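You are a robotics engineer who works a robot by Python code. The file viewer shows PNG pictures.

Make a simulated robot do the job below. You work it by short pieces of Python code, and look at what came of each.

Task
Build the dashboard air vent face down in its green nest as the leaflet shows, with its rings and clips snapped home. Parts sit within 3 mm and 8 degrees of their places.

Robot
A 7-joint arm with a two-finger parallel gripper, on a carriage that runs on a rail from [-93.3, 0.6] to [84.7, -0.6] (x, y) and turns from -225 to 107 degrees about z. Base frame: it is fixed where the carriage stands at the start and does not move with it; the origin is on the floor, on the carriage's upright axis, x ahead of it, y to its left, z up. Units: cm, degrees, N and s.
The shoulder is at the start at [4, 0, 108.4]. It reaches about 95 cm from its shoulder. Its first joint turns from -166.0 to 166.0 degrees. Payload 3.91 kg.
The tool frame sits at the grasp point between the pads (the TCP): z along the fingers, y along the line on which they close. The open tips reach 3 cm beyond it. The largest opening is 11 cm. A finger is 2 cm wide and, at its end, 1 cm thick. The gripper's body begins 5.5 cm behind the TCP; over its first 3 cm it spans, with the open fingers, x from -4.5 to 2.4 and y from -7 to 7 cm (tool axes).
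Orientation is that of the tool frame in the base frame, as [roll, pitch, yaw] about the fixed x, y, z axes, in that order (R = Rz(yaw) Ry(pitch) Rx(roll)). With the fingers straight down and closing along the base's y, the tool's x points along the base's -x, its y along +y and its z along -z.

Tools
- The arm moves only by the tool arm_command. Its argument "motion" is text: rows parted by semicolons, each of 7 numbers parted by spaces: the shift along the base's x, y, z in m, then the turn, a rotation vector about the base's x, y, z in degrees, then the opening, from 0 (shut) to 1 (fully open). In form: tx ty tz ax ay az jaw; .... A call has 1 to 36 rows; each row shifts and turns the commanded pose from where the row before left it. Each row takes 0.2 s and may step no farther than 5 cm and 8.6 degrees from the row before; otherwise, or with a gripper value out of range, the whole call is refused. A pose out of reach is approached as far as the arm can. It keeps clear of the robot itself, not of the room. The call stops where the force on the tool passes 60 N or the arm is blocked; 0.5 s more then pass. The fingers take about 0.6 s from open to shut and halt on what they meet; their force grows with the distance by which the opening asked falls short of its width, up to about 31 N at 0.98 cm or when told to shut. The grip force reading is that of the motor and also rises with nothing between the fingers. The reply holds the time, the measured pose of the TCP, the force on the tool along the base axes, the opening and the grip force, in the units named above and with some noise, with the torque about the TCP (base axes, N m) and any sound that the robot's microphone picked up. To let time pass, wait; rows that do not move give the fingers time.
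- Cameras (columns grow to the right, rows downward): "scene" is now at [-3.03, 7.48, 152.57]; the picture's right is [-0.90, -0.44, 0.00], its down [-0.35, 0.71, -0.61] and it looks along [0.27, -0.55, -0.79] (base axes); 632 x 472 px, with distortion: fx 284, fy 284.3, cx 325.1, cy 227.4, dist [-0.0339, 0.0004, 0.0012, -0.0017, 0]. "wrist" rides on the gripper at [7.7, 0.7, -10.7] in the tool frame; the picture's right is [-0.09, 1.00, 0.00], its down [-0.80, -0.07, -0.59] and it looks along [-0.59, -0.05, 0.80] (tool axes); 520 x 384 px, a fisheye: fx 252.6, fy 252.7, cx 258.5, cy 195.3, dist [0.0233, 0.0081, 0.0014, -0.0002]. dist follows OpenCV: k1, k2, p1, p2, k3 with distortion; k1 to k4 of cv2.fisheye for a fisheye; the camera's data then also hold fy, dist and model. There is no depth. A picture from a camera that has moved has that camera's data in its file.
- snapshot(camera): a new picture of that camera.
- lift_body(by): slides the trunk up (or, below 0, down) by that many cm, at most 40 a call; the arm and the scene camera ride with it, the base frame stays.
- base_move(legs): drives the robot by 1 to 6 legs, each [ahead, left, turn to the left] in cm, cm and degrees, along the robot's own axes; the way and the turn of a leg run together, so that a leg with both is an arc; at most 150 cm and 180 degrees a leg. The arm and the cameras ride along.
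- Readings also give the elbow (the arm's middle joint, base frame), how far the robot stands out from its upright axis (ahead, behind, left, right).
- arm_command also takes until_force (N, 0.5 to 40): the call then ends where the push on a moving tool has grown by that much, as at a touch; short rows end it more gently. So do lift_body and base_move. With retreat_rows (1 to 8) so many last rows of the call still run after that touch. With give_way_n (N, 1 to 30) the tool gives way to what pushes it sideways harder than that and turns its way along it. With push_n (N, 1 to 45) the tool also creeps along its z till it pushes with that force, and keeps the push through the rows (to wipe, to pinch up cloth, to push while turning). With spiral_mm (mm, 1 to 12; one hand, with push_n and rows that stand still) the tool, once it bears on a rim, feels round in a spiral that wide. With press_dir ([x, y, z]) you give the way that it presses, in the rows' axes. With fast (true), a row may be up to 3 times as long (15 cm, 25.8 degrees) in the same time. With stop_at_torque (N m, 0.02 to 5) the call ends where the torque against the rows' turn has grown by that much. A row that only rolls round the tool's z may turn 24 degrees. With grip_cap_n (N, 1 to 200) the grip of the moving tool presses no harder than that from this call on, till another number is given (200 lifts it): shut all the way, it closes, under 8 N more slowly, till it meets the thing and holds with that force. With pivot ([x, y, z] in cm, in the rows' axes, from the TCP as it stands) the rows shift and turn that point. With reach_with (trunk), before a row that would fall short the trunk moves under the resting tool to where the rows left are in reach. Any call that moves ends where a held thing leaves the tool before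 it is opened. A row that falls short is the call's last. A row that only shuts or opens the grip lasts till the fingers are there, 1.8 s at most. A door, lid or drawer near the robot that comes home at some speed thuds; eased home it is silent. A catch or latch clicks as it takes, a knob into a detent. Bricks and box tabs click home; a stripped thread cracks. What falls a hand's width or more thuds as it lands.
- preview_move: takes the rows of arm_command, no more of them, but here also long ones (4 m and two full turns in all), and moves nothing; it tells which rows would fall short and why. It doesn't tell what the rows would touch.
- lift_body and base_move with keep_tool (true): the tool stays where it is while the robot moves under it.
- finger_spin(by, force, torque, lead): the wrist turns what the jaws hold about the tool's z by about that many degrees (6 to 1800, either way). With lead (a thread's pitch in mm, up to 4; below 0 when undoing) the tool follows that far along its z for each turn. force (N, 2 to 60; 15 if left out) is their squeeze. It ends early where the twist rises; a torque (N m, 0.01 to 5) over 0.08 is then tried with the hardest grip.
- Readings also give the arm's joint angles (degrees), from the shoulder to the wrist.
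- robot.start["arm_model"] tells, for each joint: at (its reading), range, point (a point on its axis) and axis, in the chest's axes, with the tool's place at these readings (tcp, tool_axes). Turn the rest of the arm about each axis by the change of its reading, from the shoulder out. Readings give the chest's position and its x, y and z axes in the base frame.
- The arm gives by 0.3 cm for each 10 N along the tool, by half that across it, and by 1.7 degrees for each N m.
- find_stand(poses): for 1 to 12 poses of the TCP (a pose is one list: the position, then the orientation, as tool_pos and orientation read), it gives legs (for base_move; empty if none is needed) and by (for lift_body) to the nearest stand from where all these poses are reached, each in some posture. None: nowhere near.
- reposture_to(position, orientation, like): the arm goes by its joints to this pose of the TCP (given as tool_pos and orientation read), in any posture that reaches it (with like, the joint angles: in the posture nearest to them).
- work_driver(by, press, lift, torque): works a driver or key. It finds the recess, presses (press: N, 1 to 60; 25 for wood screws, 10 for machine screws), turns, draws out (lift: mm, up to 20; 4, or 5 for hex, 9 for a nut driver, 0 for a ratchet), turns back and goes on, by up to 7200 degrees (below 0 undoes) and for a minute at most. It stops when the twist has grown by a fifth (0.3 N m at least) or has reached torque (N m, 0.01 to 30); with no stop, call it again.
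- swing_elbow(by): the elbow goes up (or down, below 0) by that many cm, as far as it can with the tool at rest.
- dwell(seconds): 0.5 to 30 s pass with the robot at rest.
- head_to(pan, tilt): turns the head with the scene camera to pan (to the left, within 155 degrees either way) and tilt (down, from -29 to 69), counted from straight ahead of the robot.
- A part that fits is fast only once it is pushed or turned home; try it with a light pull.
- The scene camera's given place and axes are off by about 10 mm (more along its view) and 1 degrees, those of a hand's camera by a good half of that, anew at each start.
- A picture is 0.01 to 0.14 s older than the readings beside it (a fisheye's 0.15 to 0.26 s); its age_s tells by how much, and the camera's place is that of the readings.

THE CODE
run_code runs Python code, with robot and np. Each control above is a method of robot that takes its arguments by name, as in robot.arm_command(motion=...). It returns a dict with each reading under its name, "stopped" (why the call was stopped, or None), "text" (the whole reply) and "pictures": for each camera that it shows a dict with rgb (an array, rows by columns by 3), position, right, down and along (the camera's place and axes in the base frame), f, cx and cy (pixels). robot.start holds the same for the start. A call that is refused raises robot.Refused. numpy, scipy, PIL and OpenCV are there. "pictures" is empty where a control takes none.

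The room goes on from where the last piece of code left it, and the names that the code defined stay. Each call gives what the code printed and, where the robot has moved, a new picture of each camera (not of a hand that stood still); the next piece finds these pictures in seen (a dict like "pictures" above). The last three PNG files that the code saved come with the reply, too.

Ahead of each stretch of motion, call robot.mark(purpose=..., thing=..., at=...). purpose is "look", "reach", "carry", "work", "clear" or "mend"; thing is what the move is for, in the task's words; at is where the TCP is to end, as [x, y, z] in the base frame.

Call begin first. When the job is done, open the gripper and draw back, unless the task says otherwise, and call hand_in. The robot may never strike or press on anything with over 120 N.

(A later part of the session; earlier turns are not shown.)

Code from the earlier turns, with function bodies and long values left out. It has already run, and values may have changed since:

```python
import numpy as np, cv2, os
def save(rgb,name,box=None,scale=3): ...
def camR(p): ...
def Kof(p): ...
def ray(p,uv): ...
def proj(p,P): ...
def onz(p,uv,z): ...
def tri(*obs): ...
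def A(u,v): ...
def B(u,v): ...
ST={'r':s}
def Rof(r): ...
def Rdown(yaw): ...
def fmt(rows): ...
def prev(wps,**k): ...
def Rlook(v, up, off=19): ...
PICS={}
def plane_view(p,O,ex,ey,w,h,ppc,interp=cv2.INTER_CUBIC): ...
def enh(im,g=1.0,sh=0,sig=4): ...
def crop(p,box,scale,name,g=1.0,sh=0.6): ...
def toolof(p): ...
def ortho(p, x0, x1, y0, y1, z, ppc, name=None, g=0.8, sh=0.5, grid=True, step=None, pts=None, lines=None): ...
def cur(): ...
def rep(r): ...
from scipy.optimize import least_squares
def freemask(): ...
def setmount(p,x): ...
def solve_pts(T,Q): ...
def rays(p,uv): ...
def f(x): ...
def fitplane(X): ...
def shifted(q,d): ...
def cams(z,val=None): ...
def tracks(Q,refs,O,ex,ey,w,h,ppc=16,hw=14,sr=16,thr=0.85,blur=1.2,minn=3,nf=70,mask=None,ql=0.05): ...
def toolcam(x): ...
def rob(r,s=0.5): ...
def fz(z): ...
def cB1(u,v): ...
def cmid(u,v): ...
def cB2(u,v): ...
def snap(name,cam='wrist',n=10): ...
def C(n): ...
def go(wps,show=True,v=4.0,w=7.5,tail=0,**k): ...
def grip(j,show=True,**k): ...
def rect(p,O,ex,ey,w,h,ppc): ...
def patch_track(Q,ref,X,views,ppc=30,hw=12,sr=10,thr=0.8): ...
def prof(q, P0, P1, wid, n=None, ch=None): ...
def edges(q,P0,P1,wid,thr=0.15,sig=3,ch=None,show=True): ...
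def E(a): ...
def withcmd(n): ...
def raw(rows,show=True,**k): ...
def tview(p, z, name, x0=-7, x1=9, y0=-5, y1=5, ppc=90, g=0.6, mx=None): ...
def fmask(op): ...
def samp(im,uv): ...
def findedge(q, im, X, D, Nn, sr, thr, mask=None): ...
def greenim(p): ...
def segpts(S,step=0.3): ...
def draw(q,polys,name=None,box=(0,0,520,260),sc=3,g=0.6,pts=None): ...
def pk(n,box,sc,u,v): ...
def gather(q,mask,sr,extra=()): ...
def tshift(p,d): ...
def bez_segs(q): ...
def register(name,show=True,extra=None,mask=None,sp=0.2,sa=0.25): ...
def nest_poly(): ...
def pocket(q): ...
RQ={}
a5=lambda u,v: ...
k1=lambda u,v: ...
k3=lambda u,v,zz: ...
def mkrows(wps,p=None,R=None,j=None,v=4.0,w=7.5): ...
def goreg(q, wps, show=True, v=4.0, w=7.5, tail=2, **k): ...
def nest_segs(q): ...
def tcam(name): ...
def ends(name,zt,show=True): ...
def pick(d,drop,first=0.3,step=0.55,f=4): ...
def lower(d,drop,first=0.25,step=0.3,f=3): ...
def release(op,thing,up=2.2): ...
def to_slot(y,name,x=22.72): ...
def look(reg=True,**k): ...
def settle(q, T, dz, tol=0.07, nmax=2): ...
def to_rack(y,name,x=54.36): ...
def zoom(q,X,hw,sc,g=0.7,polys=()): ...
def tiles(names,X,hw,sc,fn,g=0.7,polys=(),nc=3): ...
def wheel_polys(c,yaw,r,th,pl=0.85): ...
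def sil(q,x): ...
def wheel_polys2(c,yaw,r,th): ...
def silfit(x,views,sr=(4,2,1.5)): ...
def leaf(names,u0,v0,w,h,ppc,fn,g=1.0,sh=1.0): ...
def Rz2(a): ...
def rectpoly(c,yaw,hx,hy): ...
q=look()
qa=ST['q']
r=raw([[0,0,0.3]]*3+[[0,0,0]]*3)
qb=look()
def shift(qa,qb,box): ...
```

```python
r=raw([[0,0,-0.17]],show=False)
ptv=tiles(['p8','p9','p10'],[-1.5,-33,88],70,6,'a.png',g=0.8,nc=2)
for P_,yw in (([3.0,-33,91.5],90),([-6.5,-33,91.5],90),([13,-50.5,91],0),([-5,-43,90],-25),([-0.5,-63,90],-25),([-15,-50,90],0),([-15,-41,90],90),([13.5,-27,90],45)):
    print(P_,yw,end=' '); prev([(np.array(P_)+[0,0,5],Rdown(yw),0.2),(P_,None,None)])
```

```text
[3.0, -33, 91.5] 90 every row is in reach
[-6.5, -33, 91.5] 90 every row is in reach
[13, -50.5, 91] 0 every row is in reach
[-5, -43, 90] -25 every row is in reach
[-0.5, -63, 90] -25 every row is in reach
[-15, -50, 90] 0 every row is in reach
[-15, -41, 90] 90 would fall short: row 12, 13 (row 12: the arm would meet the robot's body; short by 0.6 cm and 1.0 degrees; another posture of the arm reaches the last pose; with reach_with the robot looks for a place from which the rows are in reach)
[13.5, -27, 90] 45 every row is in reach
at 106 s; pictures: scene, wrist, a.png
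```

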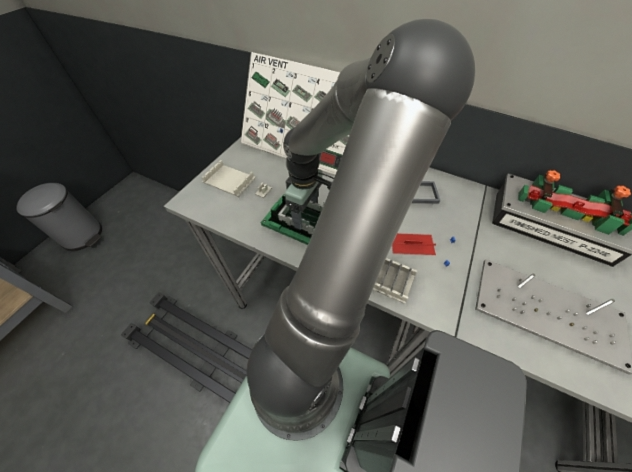

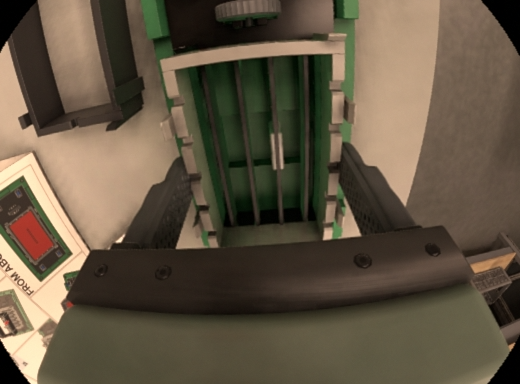

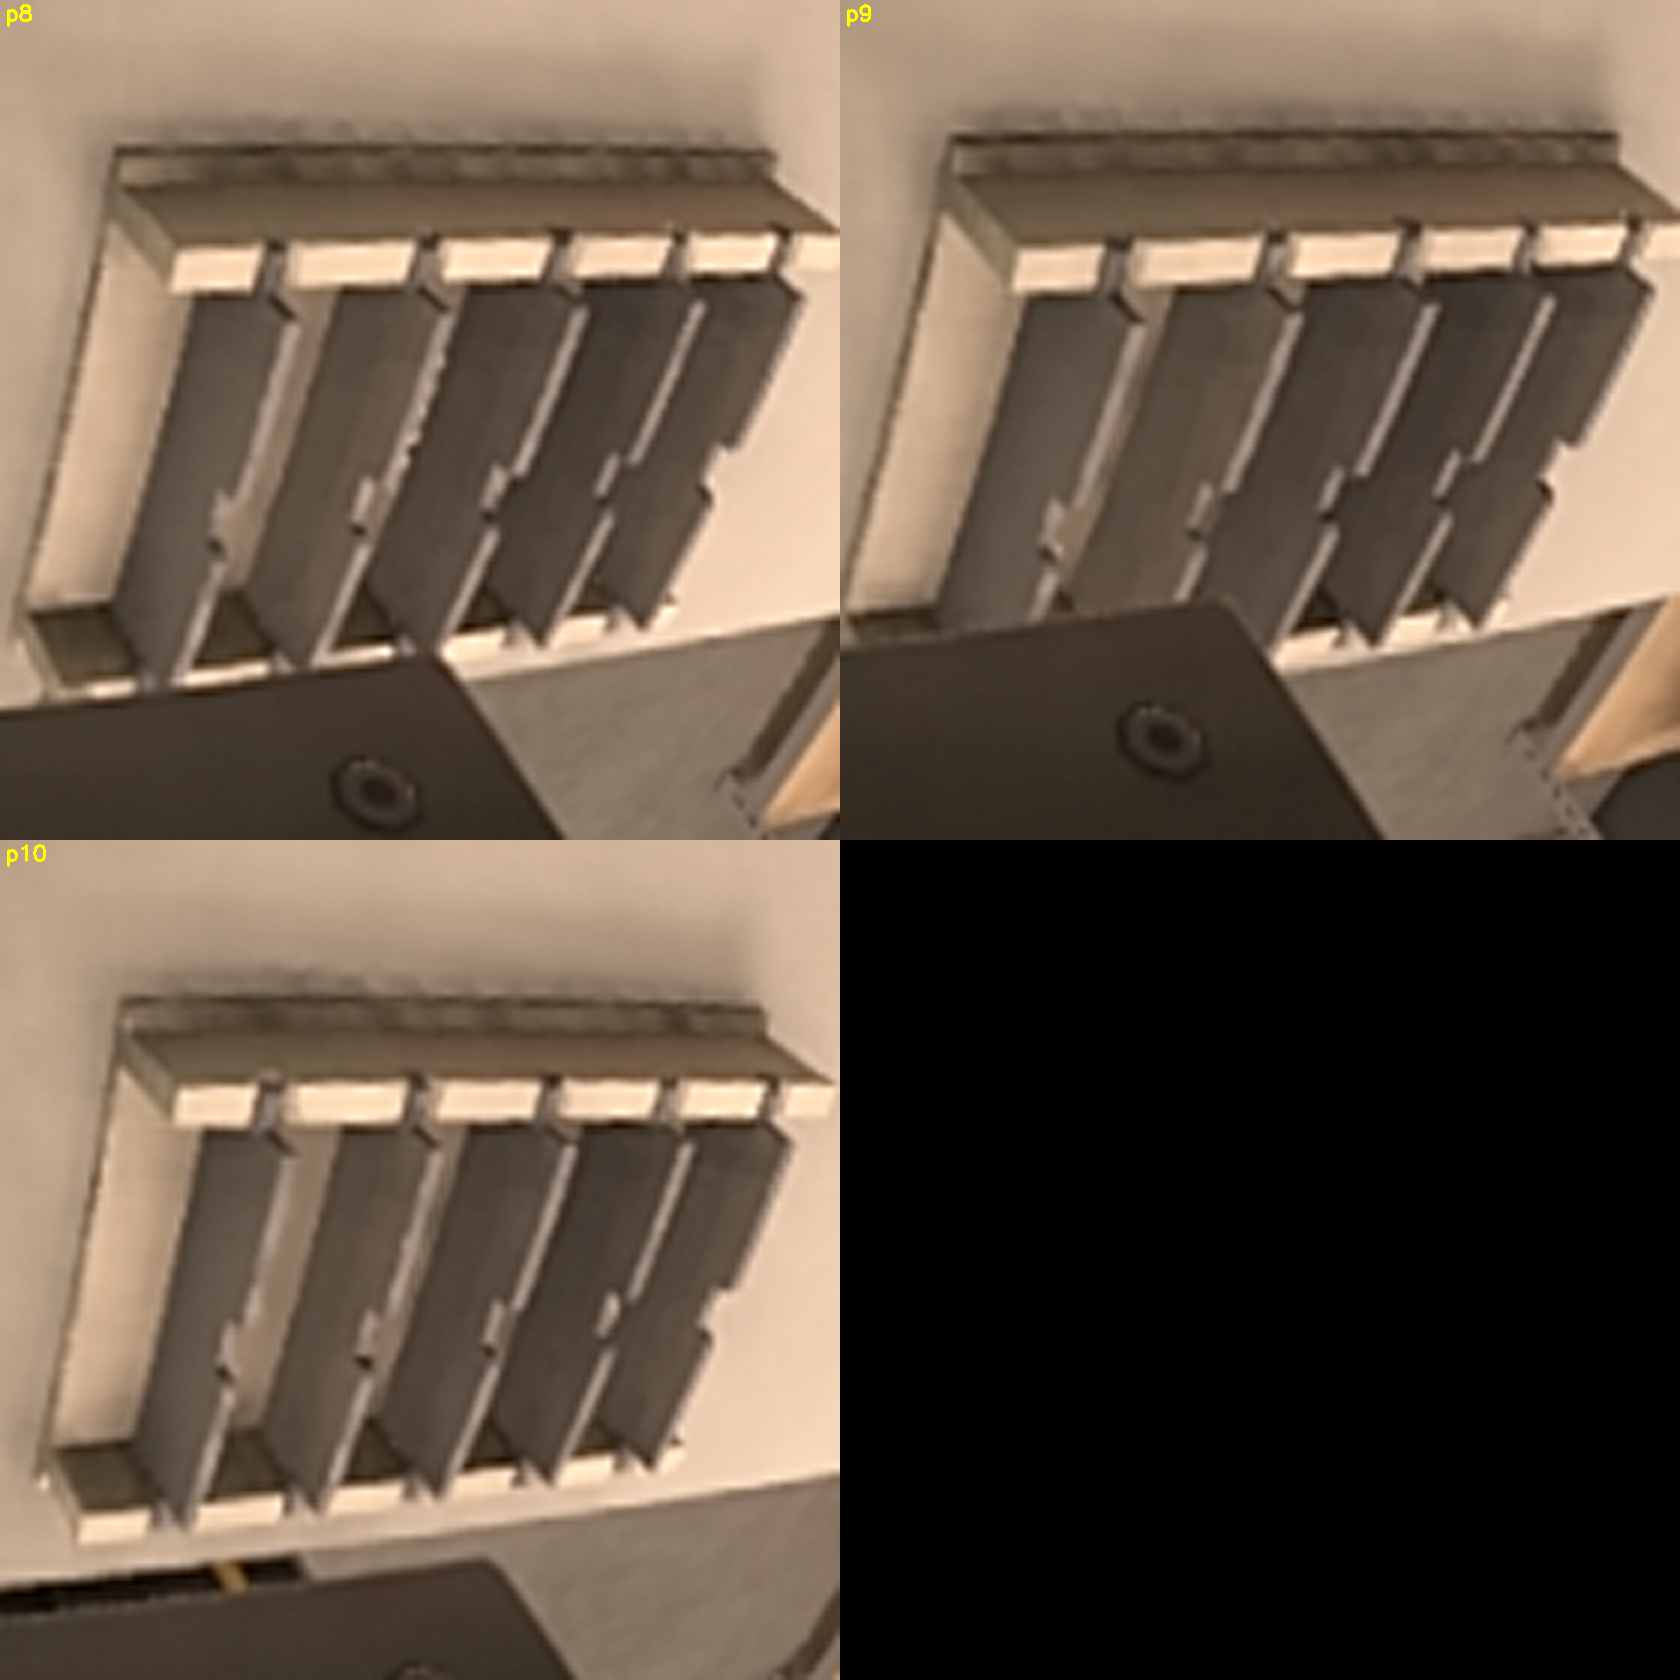

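```python
release(9.6,'grey ring')
t,R=cur(); robot.mark(purpose='reach',thing='vane',at=[2.15,-32.05,91.3])
go([(t+[0,0,3.6],None,None,1.8),(t+[-3,0.8,4.6],Rdown(12),8/11),([3.5,-32.4,96.5],Rdown(90),1.5/11),([2.15,-32.05,94.6],None,None),([2.15,-32.05,93.0],None,None,0.8)],tail=2)
q=look(reg=False); zz=q['tcp'][2]-88.47
qt=tview(PICS[q['name']],zz,'a.png',x0=-6,x1=7,y0=-4,y1=7,ppc=100); print(zz)
edges(qt,[-6,1.2,-zz],[6,1.2,-zz],[0,0.1,0]); edges(qt,[-3.9,-1.5,-zz],[-3.9,11.5,-zz],[0.1,0,0]); print(ST['r']['joint angles'])
```

```text
t 111.1 TCP [  2.29 -32.05  93.11] tilt/yaw [-0.32 -0.16 89.82] F [-0.4, -0.3, 0.1] T [0.02, 0.02, 0.0] open 1.48 grip 0.1 | stopped: None
   > mean force: [0.08, -0.84, -0.05]
4.6359470274938985
[(-4.8, -2.0), (-4.01, 8.0), (-3.43, -6.9), (-0.07, -4.5)]
[(-1.2, 4.7), (-0.01, -2.5), (0.18, -4.3), (0.3, 2.7), (0.43, -2.2), (0.57, 6.3), (2.56, -4.2), (2.67, -4.3), (3.01, -2.8), (3.14, 3.8), (3.27, 7.5), (5.16, -9.3), (5.39, 3.7), (5.66, 2.3), (5.84, 8.8), (7.76, -10.2), (7.97, 4.5), (8.23, 3.6), (8.42, 5.4), (10.32, -11.4), (10.51, 3.1), (10.79, 2.9), (11.02, 6.1)]
[143.4, 23.3, 56.0, 140.0, -37.3, 32.1, -146.6]
at 111 s; pictures: scene, wrist, a.png
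```

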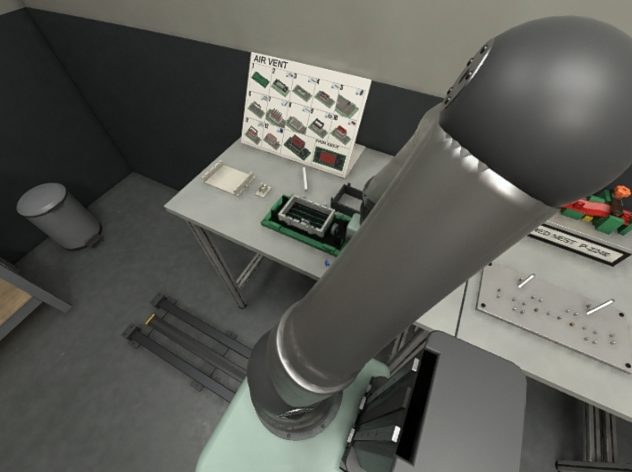

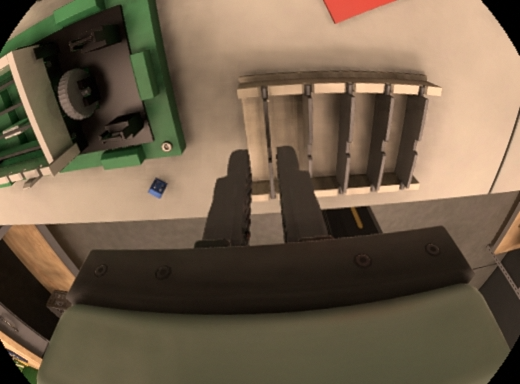

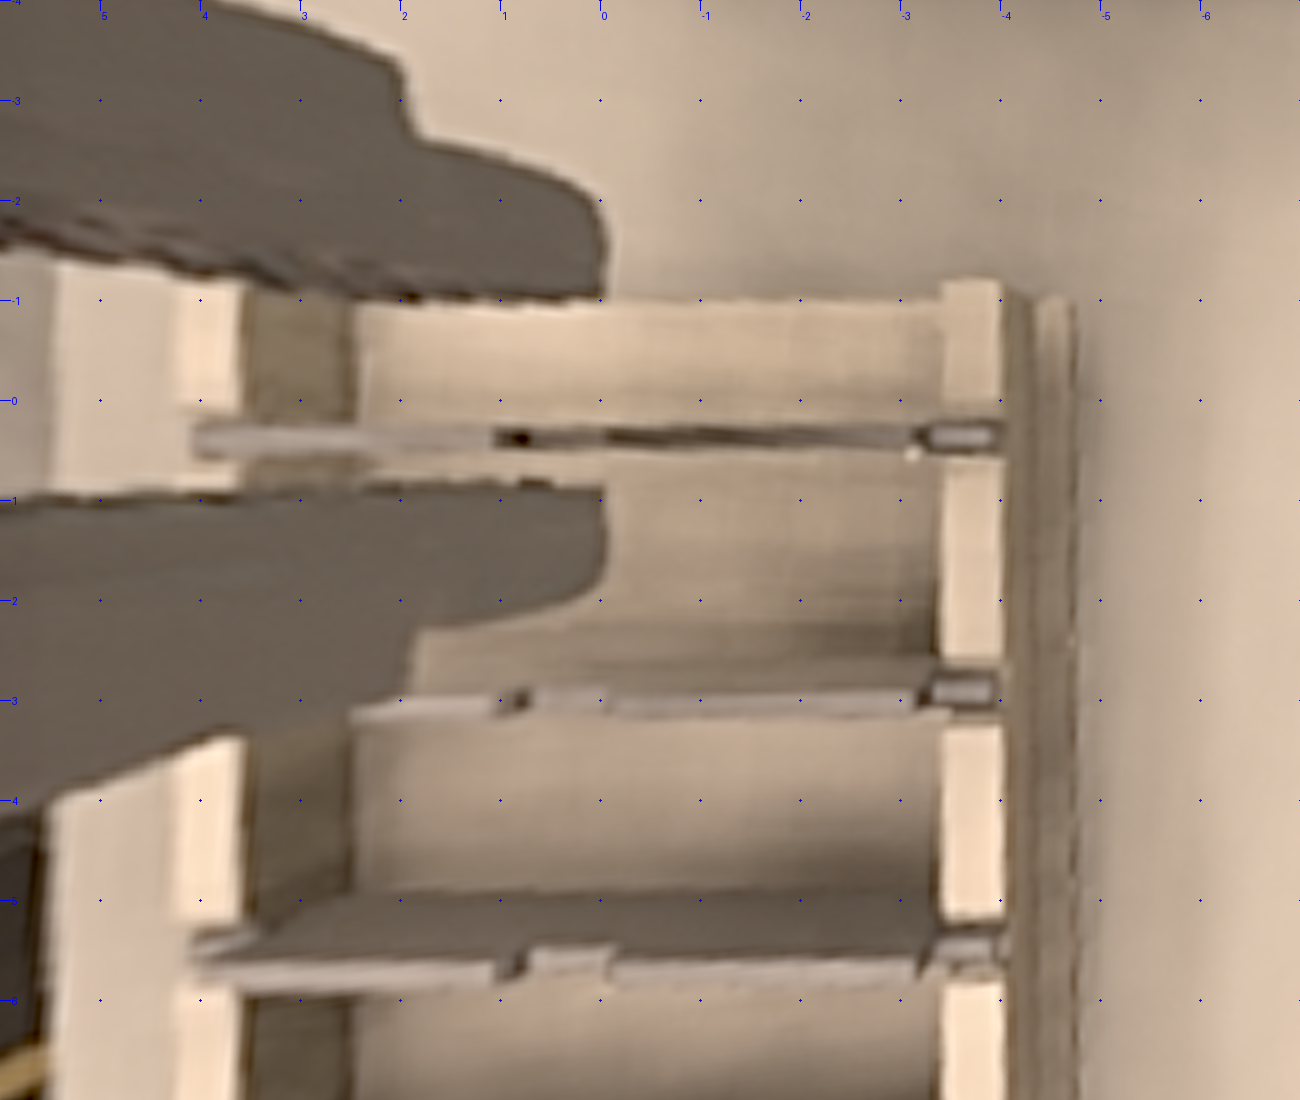

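```python
RC=np.array([22.58,-38.17]); RZ=91.62
def ring_segs(c,yaw,zt,hx=6.6,hy=4.2,w=0.6,gaps=(-4.4,-2.2,0,2.2,4.4),cam=None):
    S=[]
    for sg in (-1,1):
        # long walls: pieces between the slots
        cuts=[-hx+w+0.1]+[v for g_ in gaps for v in (g_-0.5,g_+0.5)]+[hx-w-0.1]
        for a,b in zip(cuts[::2],cuts[1::2]):
            S.append(([a,sg*hy,0],[b,sg*hy,0],[0,-sg,0])); S.append(([a,sg*(hy-w),0],[b,sg*(hy-w),0],[0,sg,0]))
        S.append(([sg*hx,-2.7,0],[sg*hx,2.7,0],[-sg,0,0])); S.append(([sg*(hx-w),-3.3,0],[sg*(hx-w),3.3,0],[sg,0,0]))
    M=Rz2(yaw); o=np.array([c[0],c[1],zt])
    return [(M@np.array(a,float)+o,M@np.array(b,float)+o,M@np.array(n,float)) for a,b,n in S]
def regring(name,segs,show=True,mask=None,sp=0.25,sa=0.25,thr=3.0,im=None,srs=(6,3,1.5),d0=None):
    p=PICS[name]; mask=fmask(p['open']) if mask is None else mask; d=np.zeros(6) if d0 is None else np.array(d0,float)
    g=p['fl'].mean(2).astype(np.float32) if im is None else im
    X0,D,N,I=segpts(segs,0.25)
    for sr in srs:
        q=tshift(p,d); uv,n,ok=findedge(q,g,X0,D,N,sr,thr,mask); X,uv,n=X0[ok],uv[ok],n[ok]
        def f(d): return np.concatenate([rob(np.sum((proj(tshift(p,d),X)-uv)*n,1),0.3)/0.4/2,d[:3]/sp,d[3:]/sa])
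        so=least_squares(f,d); d=so.x
    q=tshift(p,d); e=np.sum((proj(q,X)-uv)*n,1); q['d']=d; q['uv']=uv; q['name']=name; RQ[name]=q; ST['q']=q
    if show: print(name,'n',len(X),'d',d,'rms %.2f'%np.sqrt(np.median(e**2)*2.2),'sd',np.sqrt(np.diag(np.linalg.inv(so.jac.T@so.jac))),'TCP',q['tcp'],'yaw %.2f'%(q['R']*Rdown(0).inv()).as_euler('xyz',degrees=True)[2])
    return q
GS=ring_segs(RC,0,RZ)
def lookring():
    q=look(reg=False); return regring(q['name'],GS)
def vane_over(x,y=-38.2):
    robot.mark(purpose='carry',thing='vane',at=[x,y,94.35])
    t,R=cur()
    go([(t+[0,0,2.2],None,None,2.2),(t+[1.5,-0.3,6.3],None,None),([x-2,y+0.3,98.0],Rdown(90),None),([x,y,97.5],None,None),([x,y,96.2],None,None,0.65)],tail=2)
    q=lookring(); ortho(q,14.5,30.5,-44,-32,RZ,90,'a.png',g=0.7,step=1); return q
r=pick([-0.37,0.08],1.95,step=0.8)
if r and 0.08<r['opening']<0.5:
    q=look(reg=False); qt=tview(PICS[q['name']],2.95,'b.png',x0=-6,x1=7,y0=-3,y1=4,ppc=100); edges(qt,[-5,-0.04,-2.95],[-2,-0.04,-2.95],[0,0.08,0])
    q=vane_over(26.85,-38.1); draw(q,[rectpoly([*RC,RZ],0,6.6,4.2),rectpoly([*RC,RZ],0,6,3.6)]+nest_poly(),'c.png',pts=q['uv'])
```

```text
t 112.4 TCP [  1.94 -31.94  91.19] tilt/yaw [-0.14 -0.1  89.89] F [0.0, -0.1, 1.1] T [0.0, 0.02, 0.01] open 1.48 grip 0.1 | stopped: None
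t 113.0 TCP [  2.   -31.95  91.19] tilt/yaw [-0.2  -0.11 89.85] F [2.1, -0.1, -0.5] T [0.02, -0.06, -0.02] open 0.22 grip 31.1 | stopped: None
   > mean force: [1.14, -0.27, 0.33]
[(-4.87, -2.4), (-4.76, 0.8), (-4.66, -0.5), (-4.49, -1.0), (-4.36, 0.9), (-4.19, 0.8), (-4.06, -2.5), (-3.95, 2.2), (-3.81, -0.6), (-3.59, -0.6), (-3.37, -2.3), (-3.16, 1.8), (-2.8, -0.4)]
t 115.9 TCP [ 26.67 -38.2   96.16] tilt/yaw [-0.25  0.12 90.21] F [-0.8, 0.7, 0.6] T [-0.02, 0.0, -0.01] open 0.2 grip 31.2 | stopped: None
   > mean force: [0.38, -0.2, -0.17]
p19 n 166 d [ 0.2  -0.03  0.02  0.02 -0.11 -0.17] rms 0.15 sd [0.02 0.02 0.04 0.17 0.22 0.1 ] TCP [ 26.87 -38.23  96.18] yaw 90.05
at 116 s; pictures: scene, wrist, b.png, a.png, c.png
```

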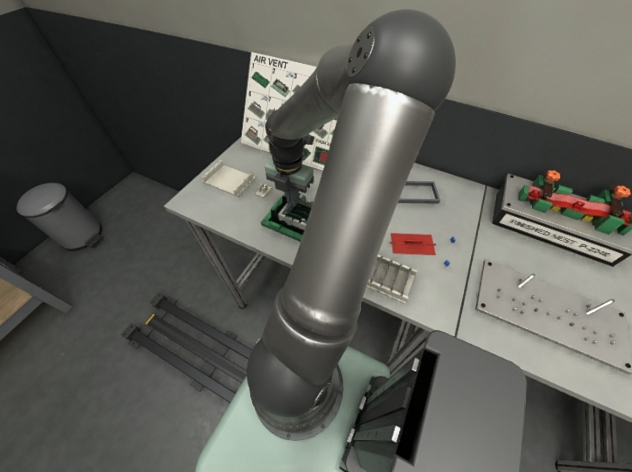

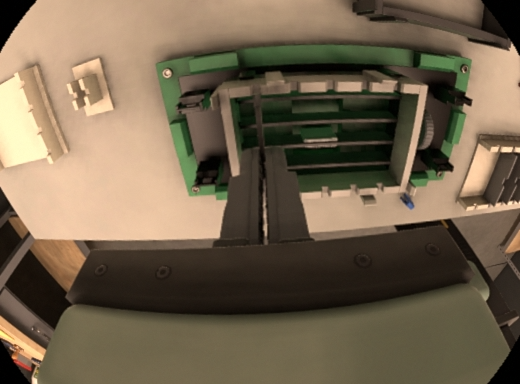

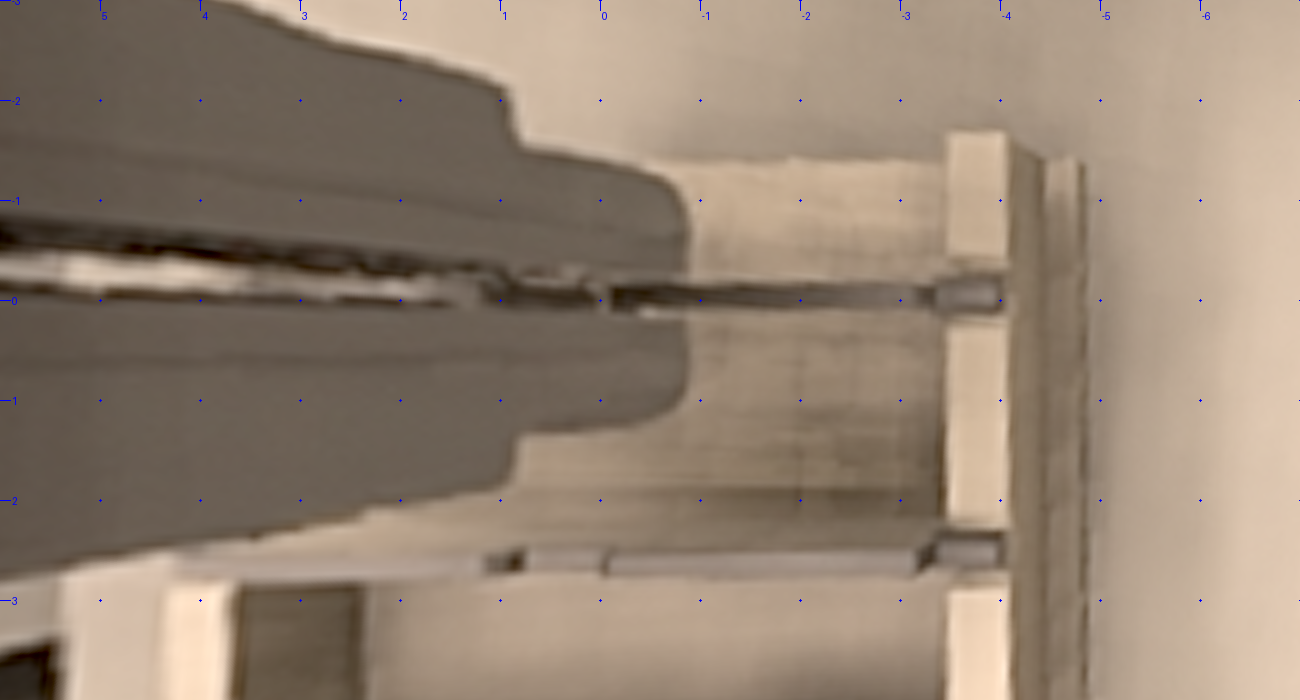

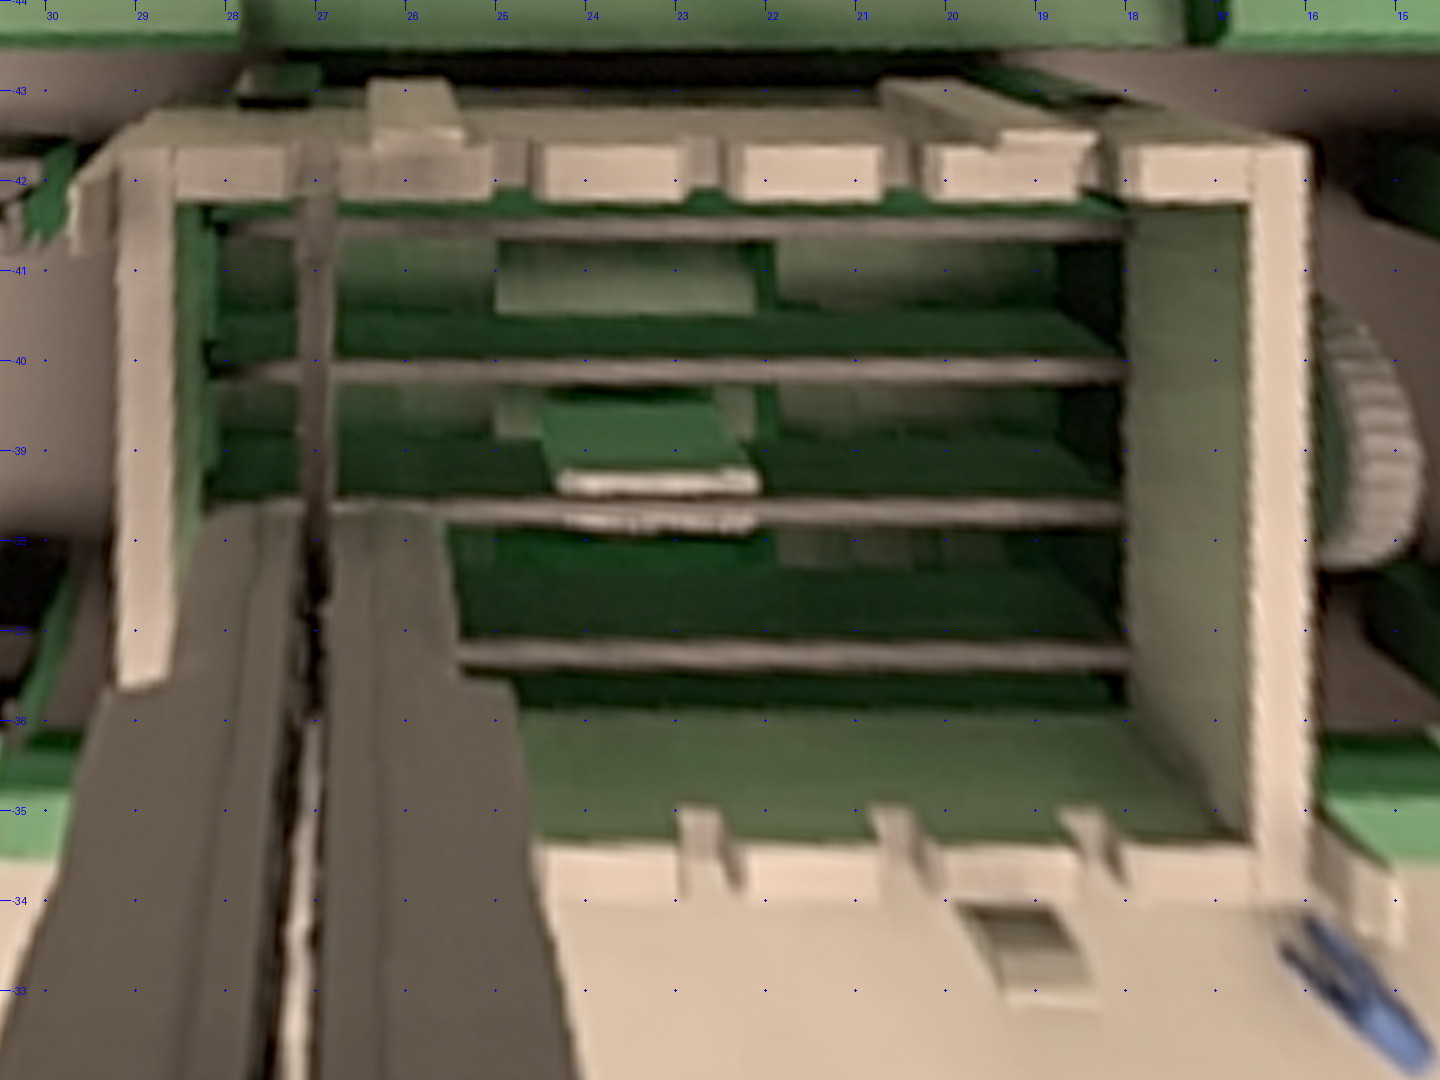

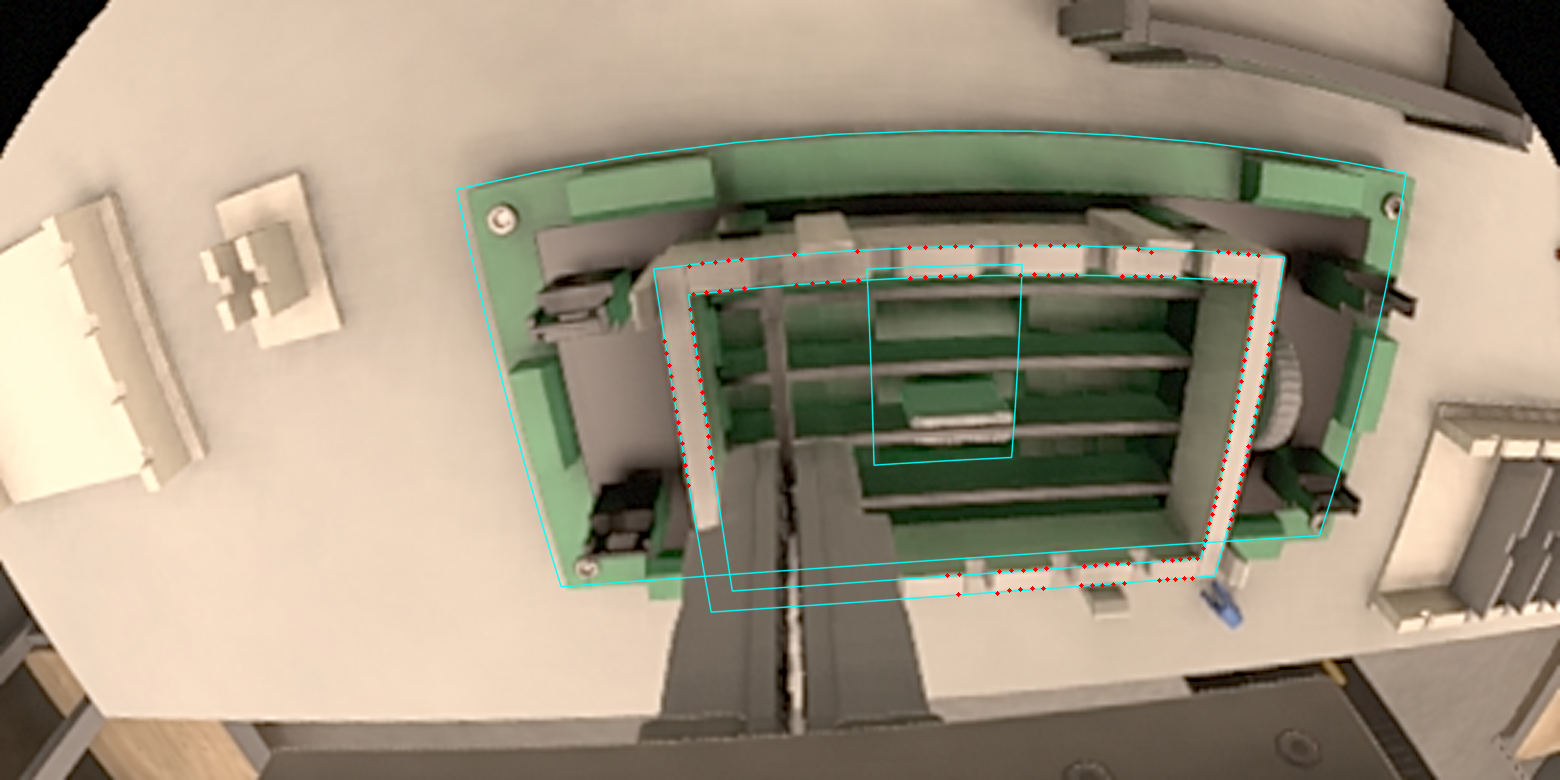

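```python
r=lower([0.07,0.06],2.15,step=0.38)
q=lookring(); ortho(q,14.5,30.5,-44,-32,RZ,90,'a.png',g=0.7,step=1)
```

```text
t 118.1 TCP [ 26.83 -38.12  94.57] tilt/yaw [-0.33  0.11 90.3 ] F [0.3, 0.4, 0.2] T [0.01, -0.01, -0.01] open 0.2 grip 31.5 | stopped: None
   > mean force: [0.08, -0.07, 0.0]
   > a touch in row 6; it went on from row 7
p20 n 162 d [ 0.11 -0.13  0.1  -0.06 -0.06 -0.3 ] rms 0.15 sd [0.02 0.01 0.03 0.16 0.22 0.1 ] TCP [ 26.94 -38.24  94.67] yaw 90.00
at 118 s; pictures: scene, wrist, a.png
```

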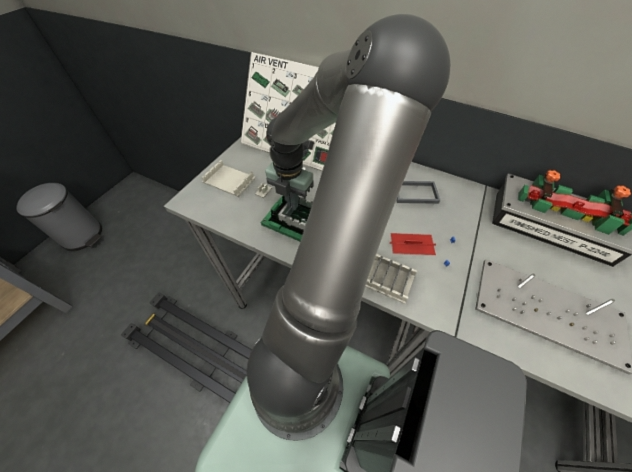

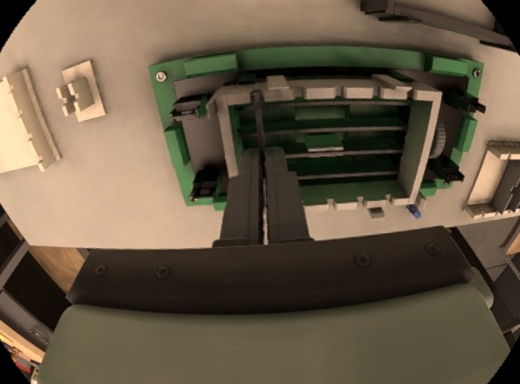

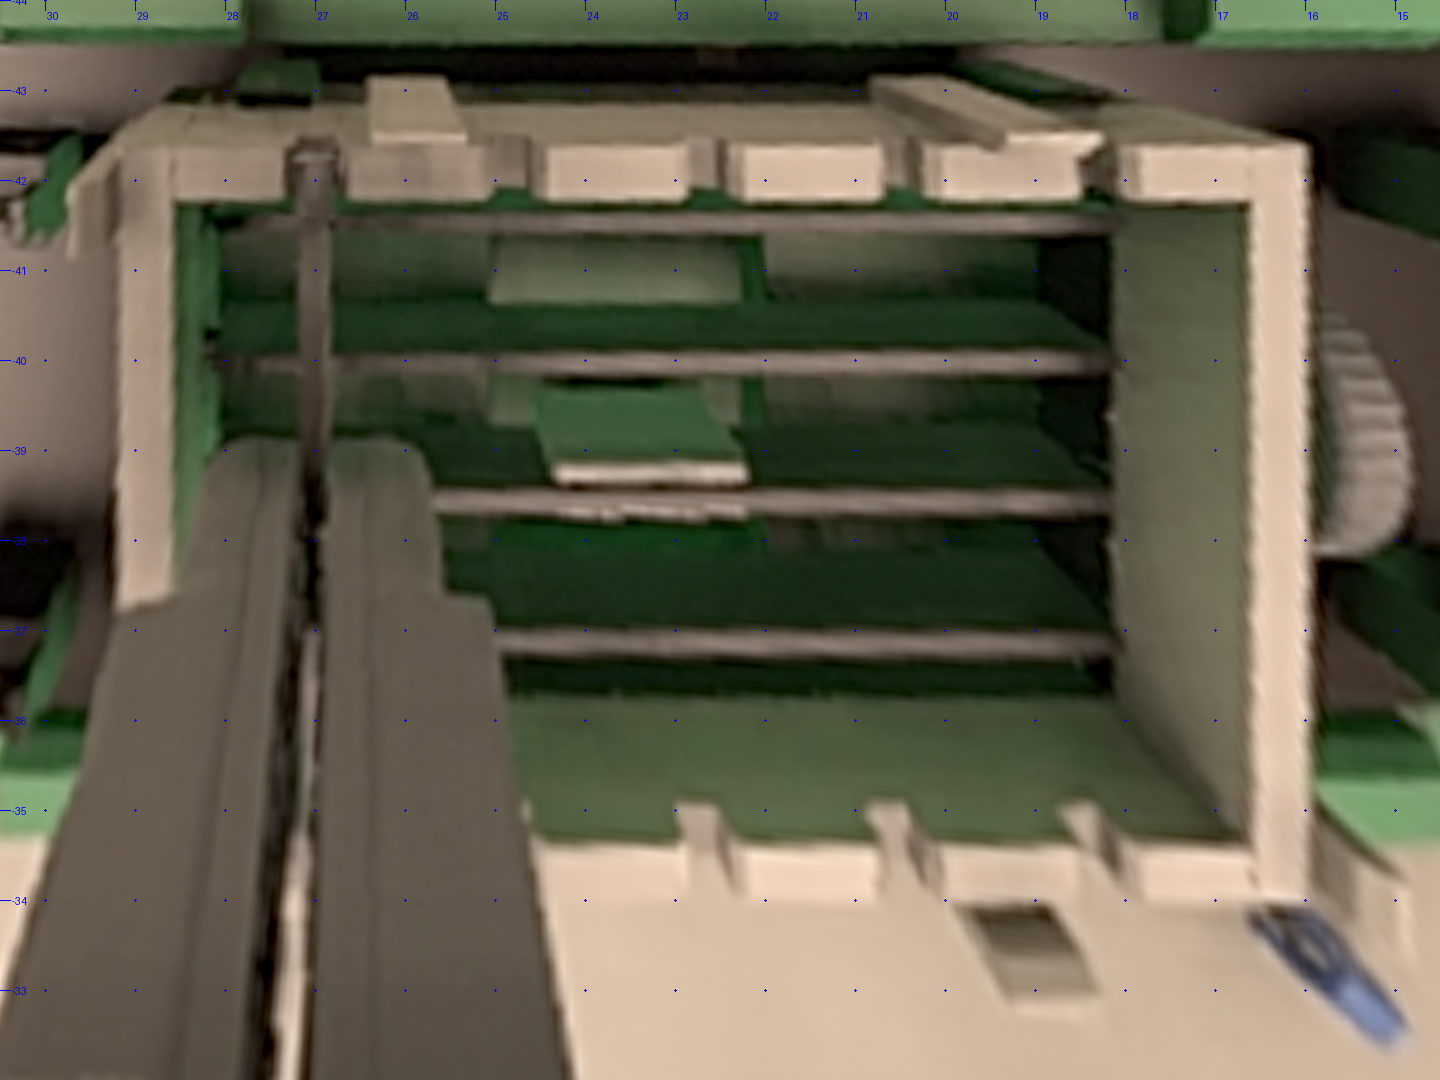

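```python
def next_vane(x,y=-31.97,check=True):
    release(0.8,'vane')
    t,R=cur()
    wp=[(t+[0,0,2.0],None,None,1.0)]
    if check:
        go(wp,tail=2,show=False); q=lookring(); ortho(q,14.5,30.5,-44,-32,RZ,90,'b.png',g=0.7,step=1); wp=[]
    robot.mark(purpose='reach',thing='vane',at=[x,y,91.2])
    go(wp+[(t+[-3,1,3.0],None,1.5/11),([x+1.5,y-0.3,96.5],Rdown(90),None),([x,y,94.4],None,None),([x,y,93.0],None,None,0.7)],tail=2)
    q=look(reg=False); zz=q['tcp'][2]-88.25
    qt=tview(PICS[q['name']],zz,'a.png',x0=-6,x1=7,y0=-4,y1=4,ppc=100); print(zz,ST['r']['joint angles'])
    edges(qt,[-3.75,-1.0,-zz],[-3.75,1.0,-zz],[0.1,0,0]); return q
q=next_vane(-0.68)
```

```text
p21 n 161 d [ 0.25 -0.1   0.07 -0.04 -0.03 -0.31] rms 0.17 sd [0.03 0.02 0.04 0.18 0.23 0.1 ] TCP [ 27.   -38.22  96.68] yaw 90.04
t 122.1 TCP [ -0.54 -31.98  92.94] tilt/yaw [-0.1  -0.13 89.89] F [0.0, 0.2, -0.2] T [-0.03, -0.02, 0.01] open 1.52 grip 0.1 | stopped: None
   > mean force: [0.07, 0.08, -0.18]
4.688103789911295 [146.5, 22.9, 53.7, 139.9, -36.4, 31.6, -152.6]
[(-0.39, -8.6), (-0.11, 1.6), (0.04, -2.2), (0.19, 5.2), (0.3, 3.3)]
at 122 s; pictures: scene, wrist, b.png, a.png
```

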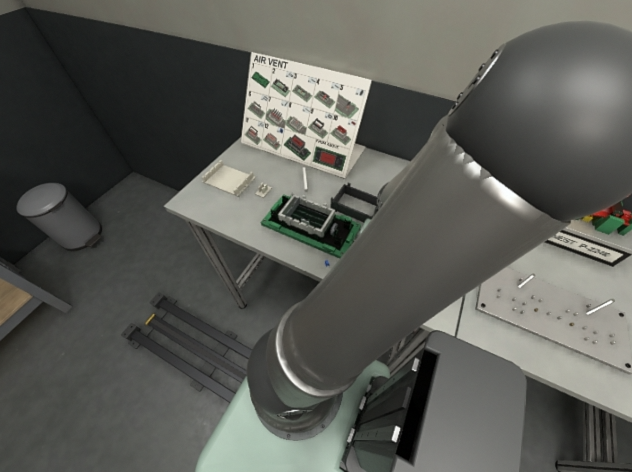

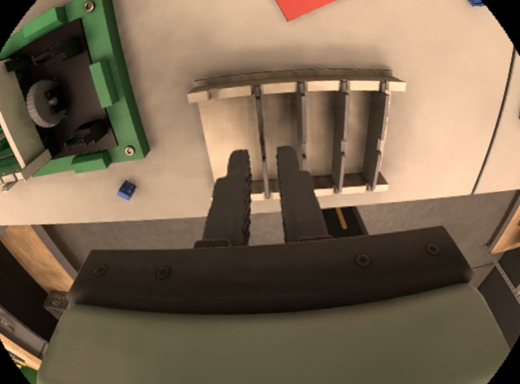

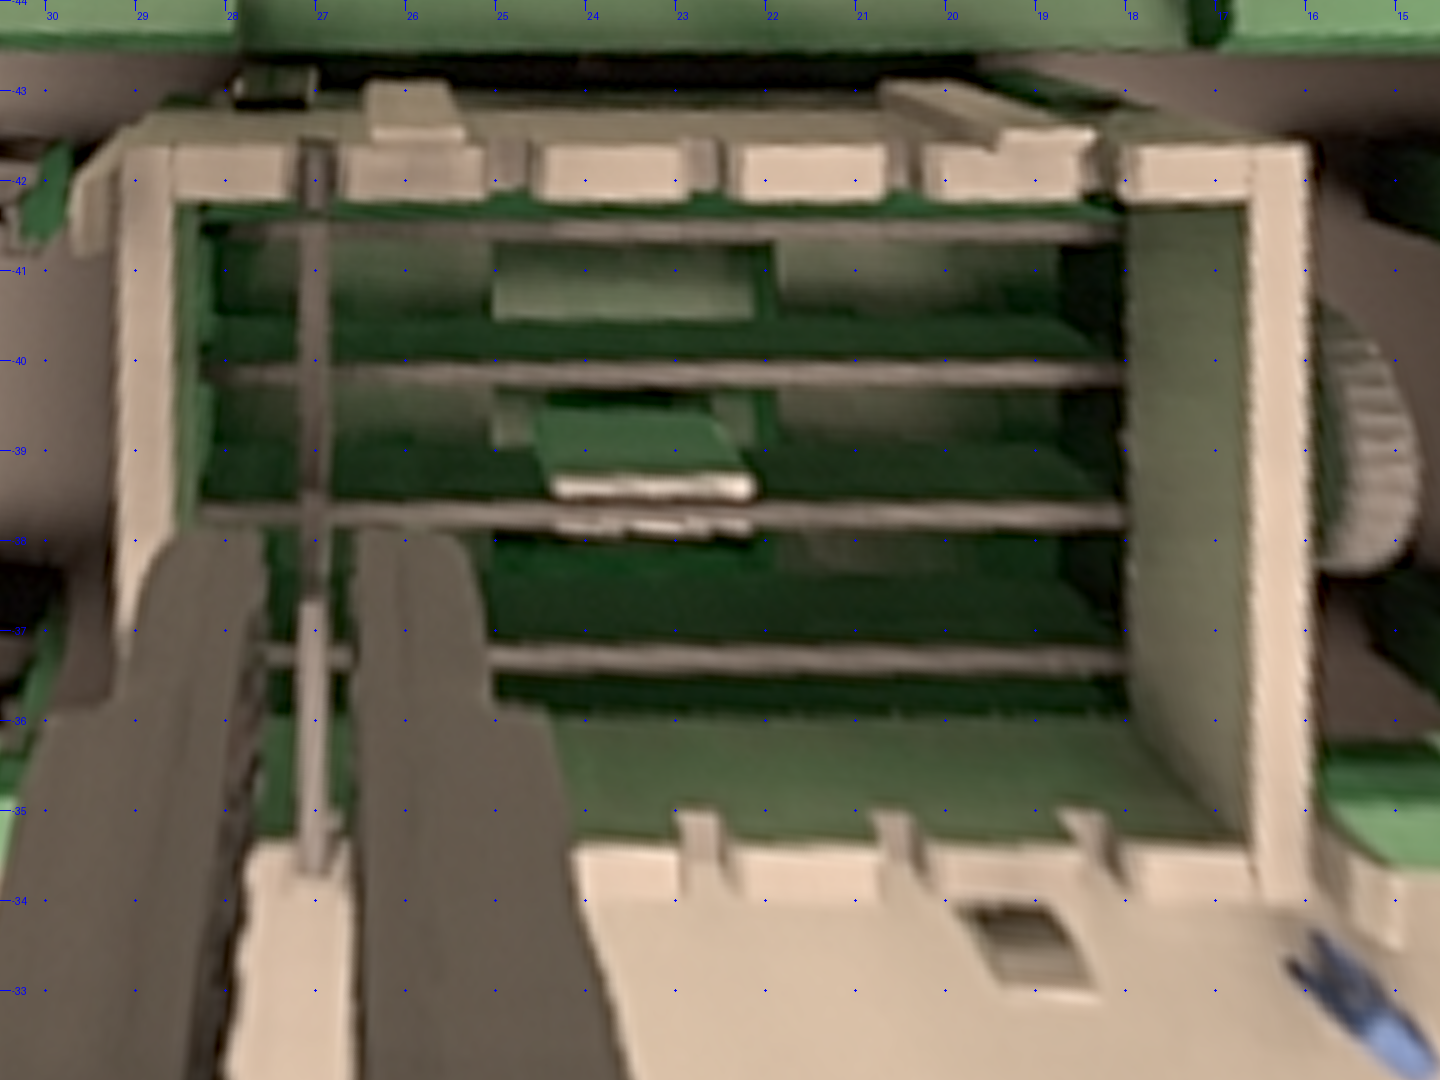

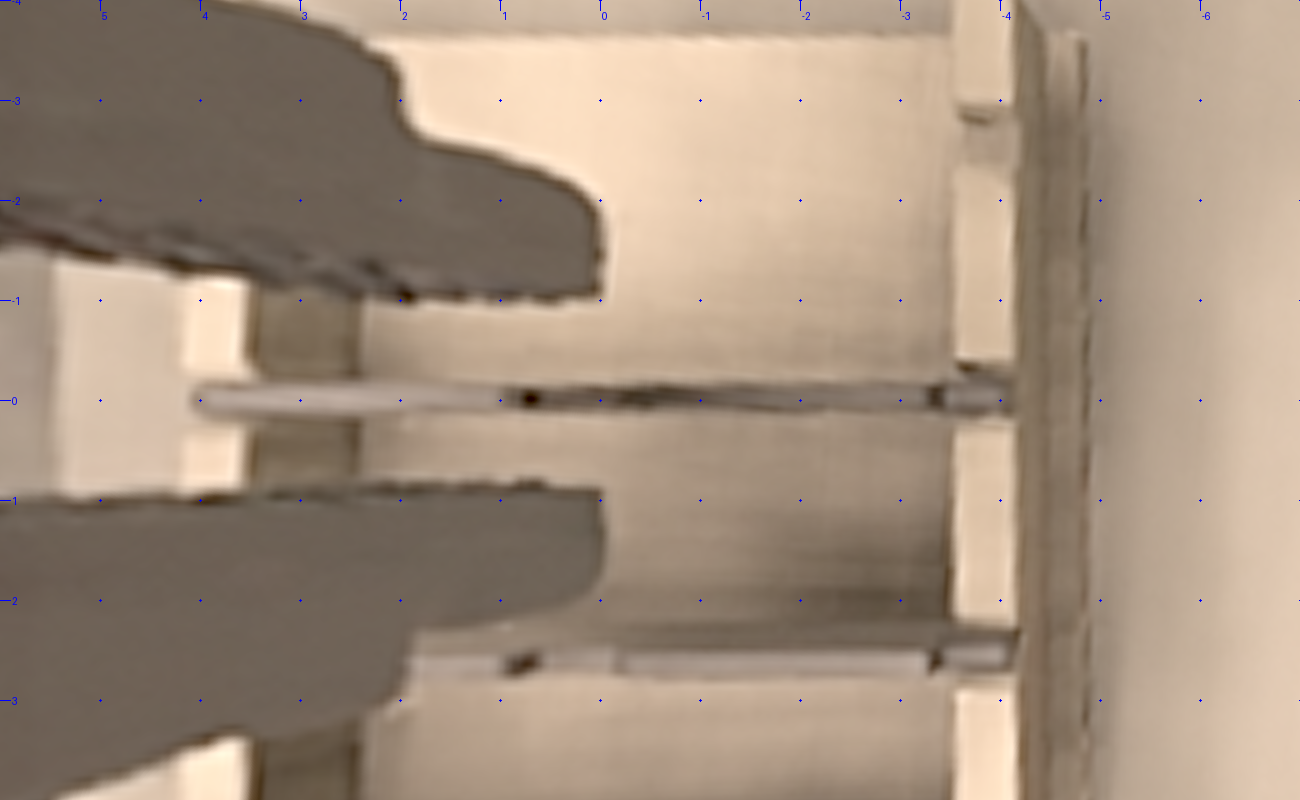

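```python
def grip_vane(dx,dy,drop,xs):
    r=pick([dx,dy],drop,step=0.8)
    if not(r and 0.08<r['opening']<0.5): print('NO GRIP'); return
    q=look(reg=False); qt=tview(PICS[q['name']],2.95,'b.png',x0=-6,x1=7,y0=-3,y1=4,ppc=100); edges(qt,[-4.6,-0.04,-2.95],[-3,-0.04,-2.95],[0,0.08,0]); edges(qt,[-4.6,-1.2,-2.95],[-3,-1.2,-2.95],[0,0.2,0])
    return vane_over(xs-0.07,-38.1)
q=grip_vane(0.0,-0.05,1.85,24.73)
```

```text
t 123.4 TCP [ -0.49 -32.    91.02] tilt/yaw [-0.09 -0.27 89.81] F [-0.2, 0.1, -0.1] T [0.0, 0.03, 0.0] open 1.52 grip 0.1 | stopped: None
t 123.7 TCP [ -0.5  -32.    91.02] tilt/yaw [-0.08 -0.25 89.82] F [0.0, -0.2, -0.5] T [-0.01, -0.01, -0.04] open 0.2 grip 31.0 | stopped: None
   > mean force: [-0.03, -0.1, 0.06]
[(-4.47, -0.8), (-4.34, 1.0), (-4.16, 0.6), (-4.02, -2.8), (-3.9, 1.3), (-3.34, -2.3), (-3.11, 1.8)]
[(-4.44, -1.2), (-4.33, 1.0), (-4.04, 6.3), (-3.45, -3.1)]
t 126.6 TCP [ 24.53 -38.01  96.33] tilt/yaw [-0.13  0.09 89.73] F [0.2, 0.2, 0.1] T [0.01, -0.01, -0.04] open 0.2 grip 31.6 | stopped: None
   > mean force: [-0.05, -0.25, -0.62]
p24 n 177 d [ 0.26 -0.23  0.11 -0.07 -0.05 -0.13] rms 0.13 sd [0.03 0.02 0.02 0.18 0.22 0.1 ] TCP [ 24.8  -38.24  96.44] yaw 89.60
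at 127 s; pictures: scene, wrist, b.png, a.png
```

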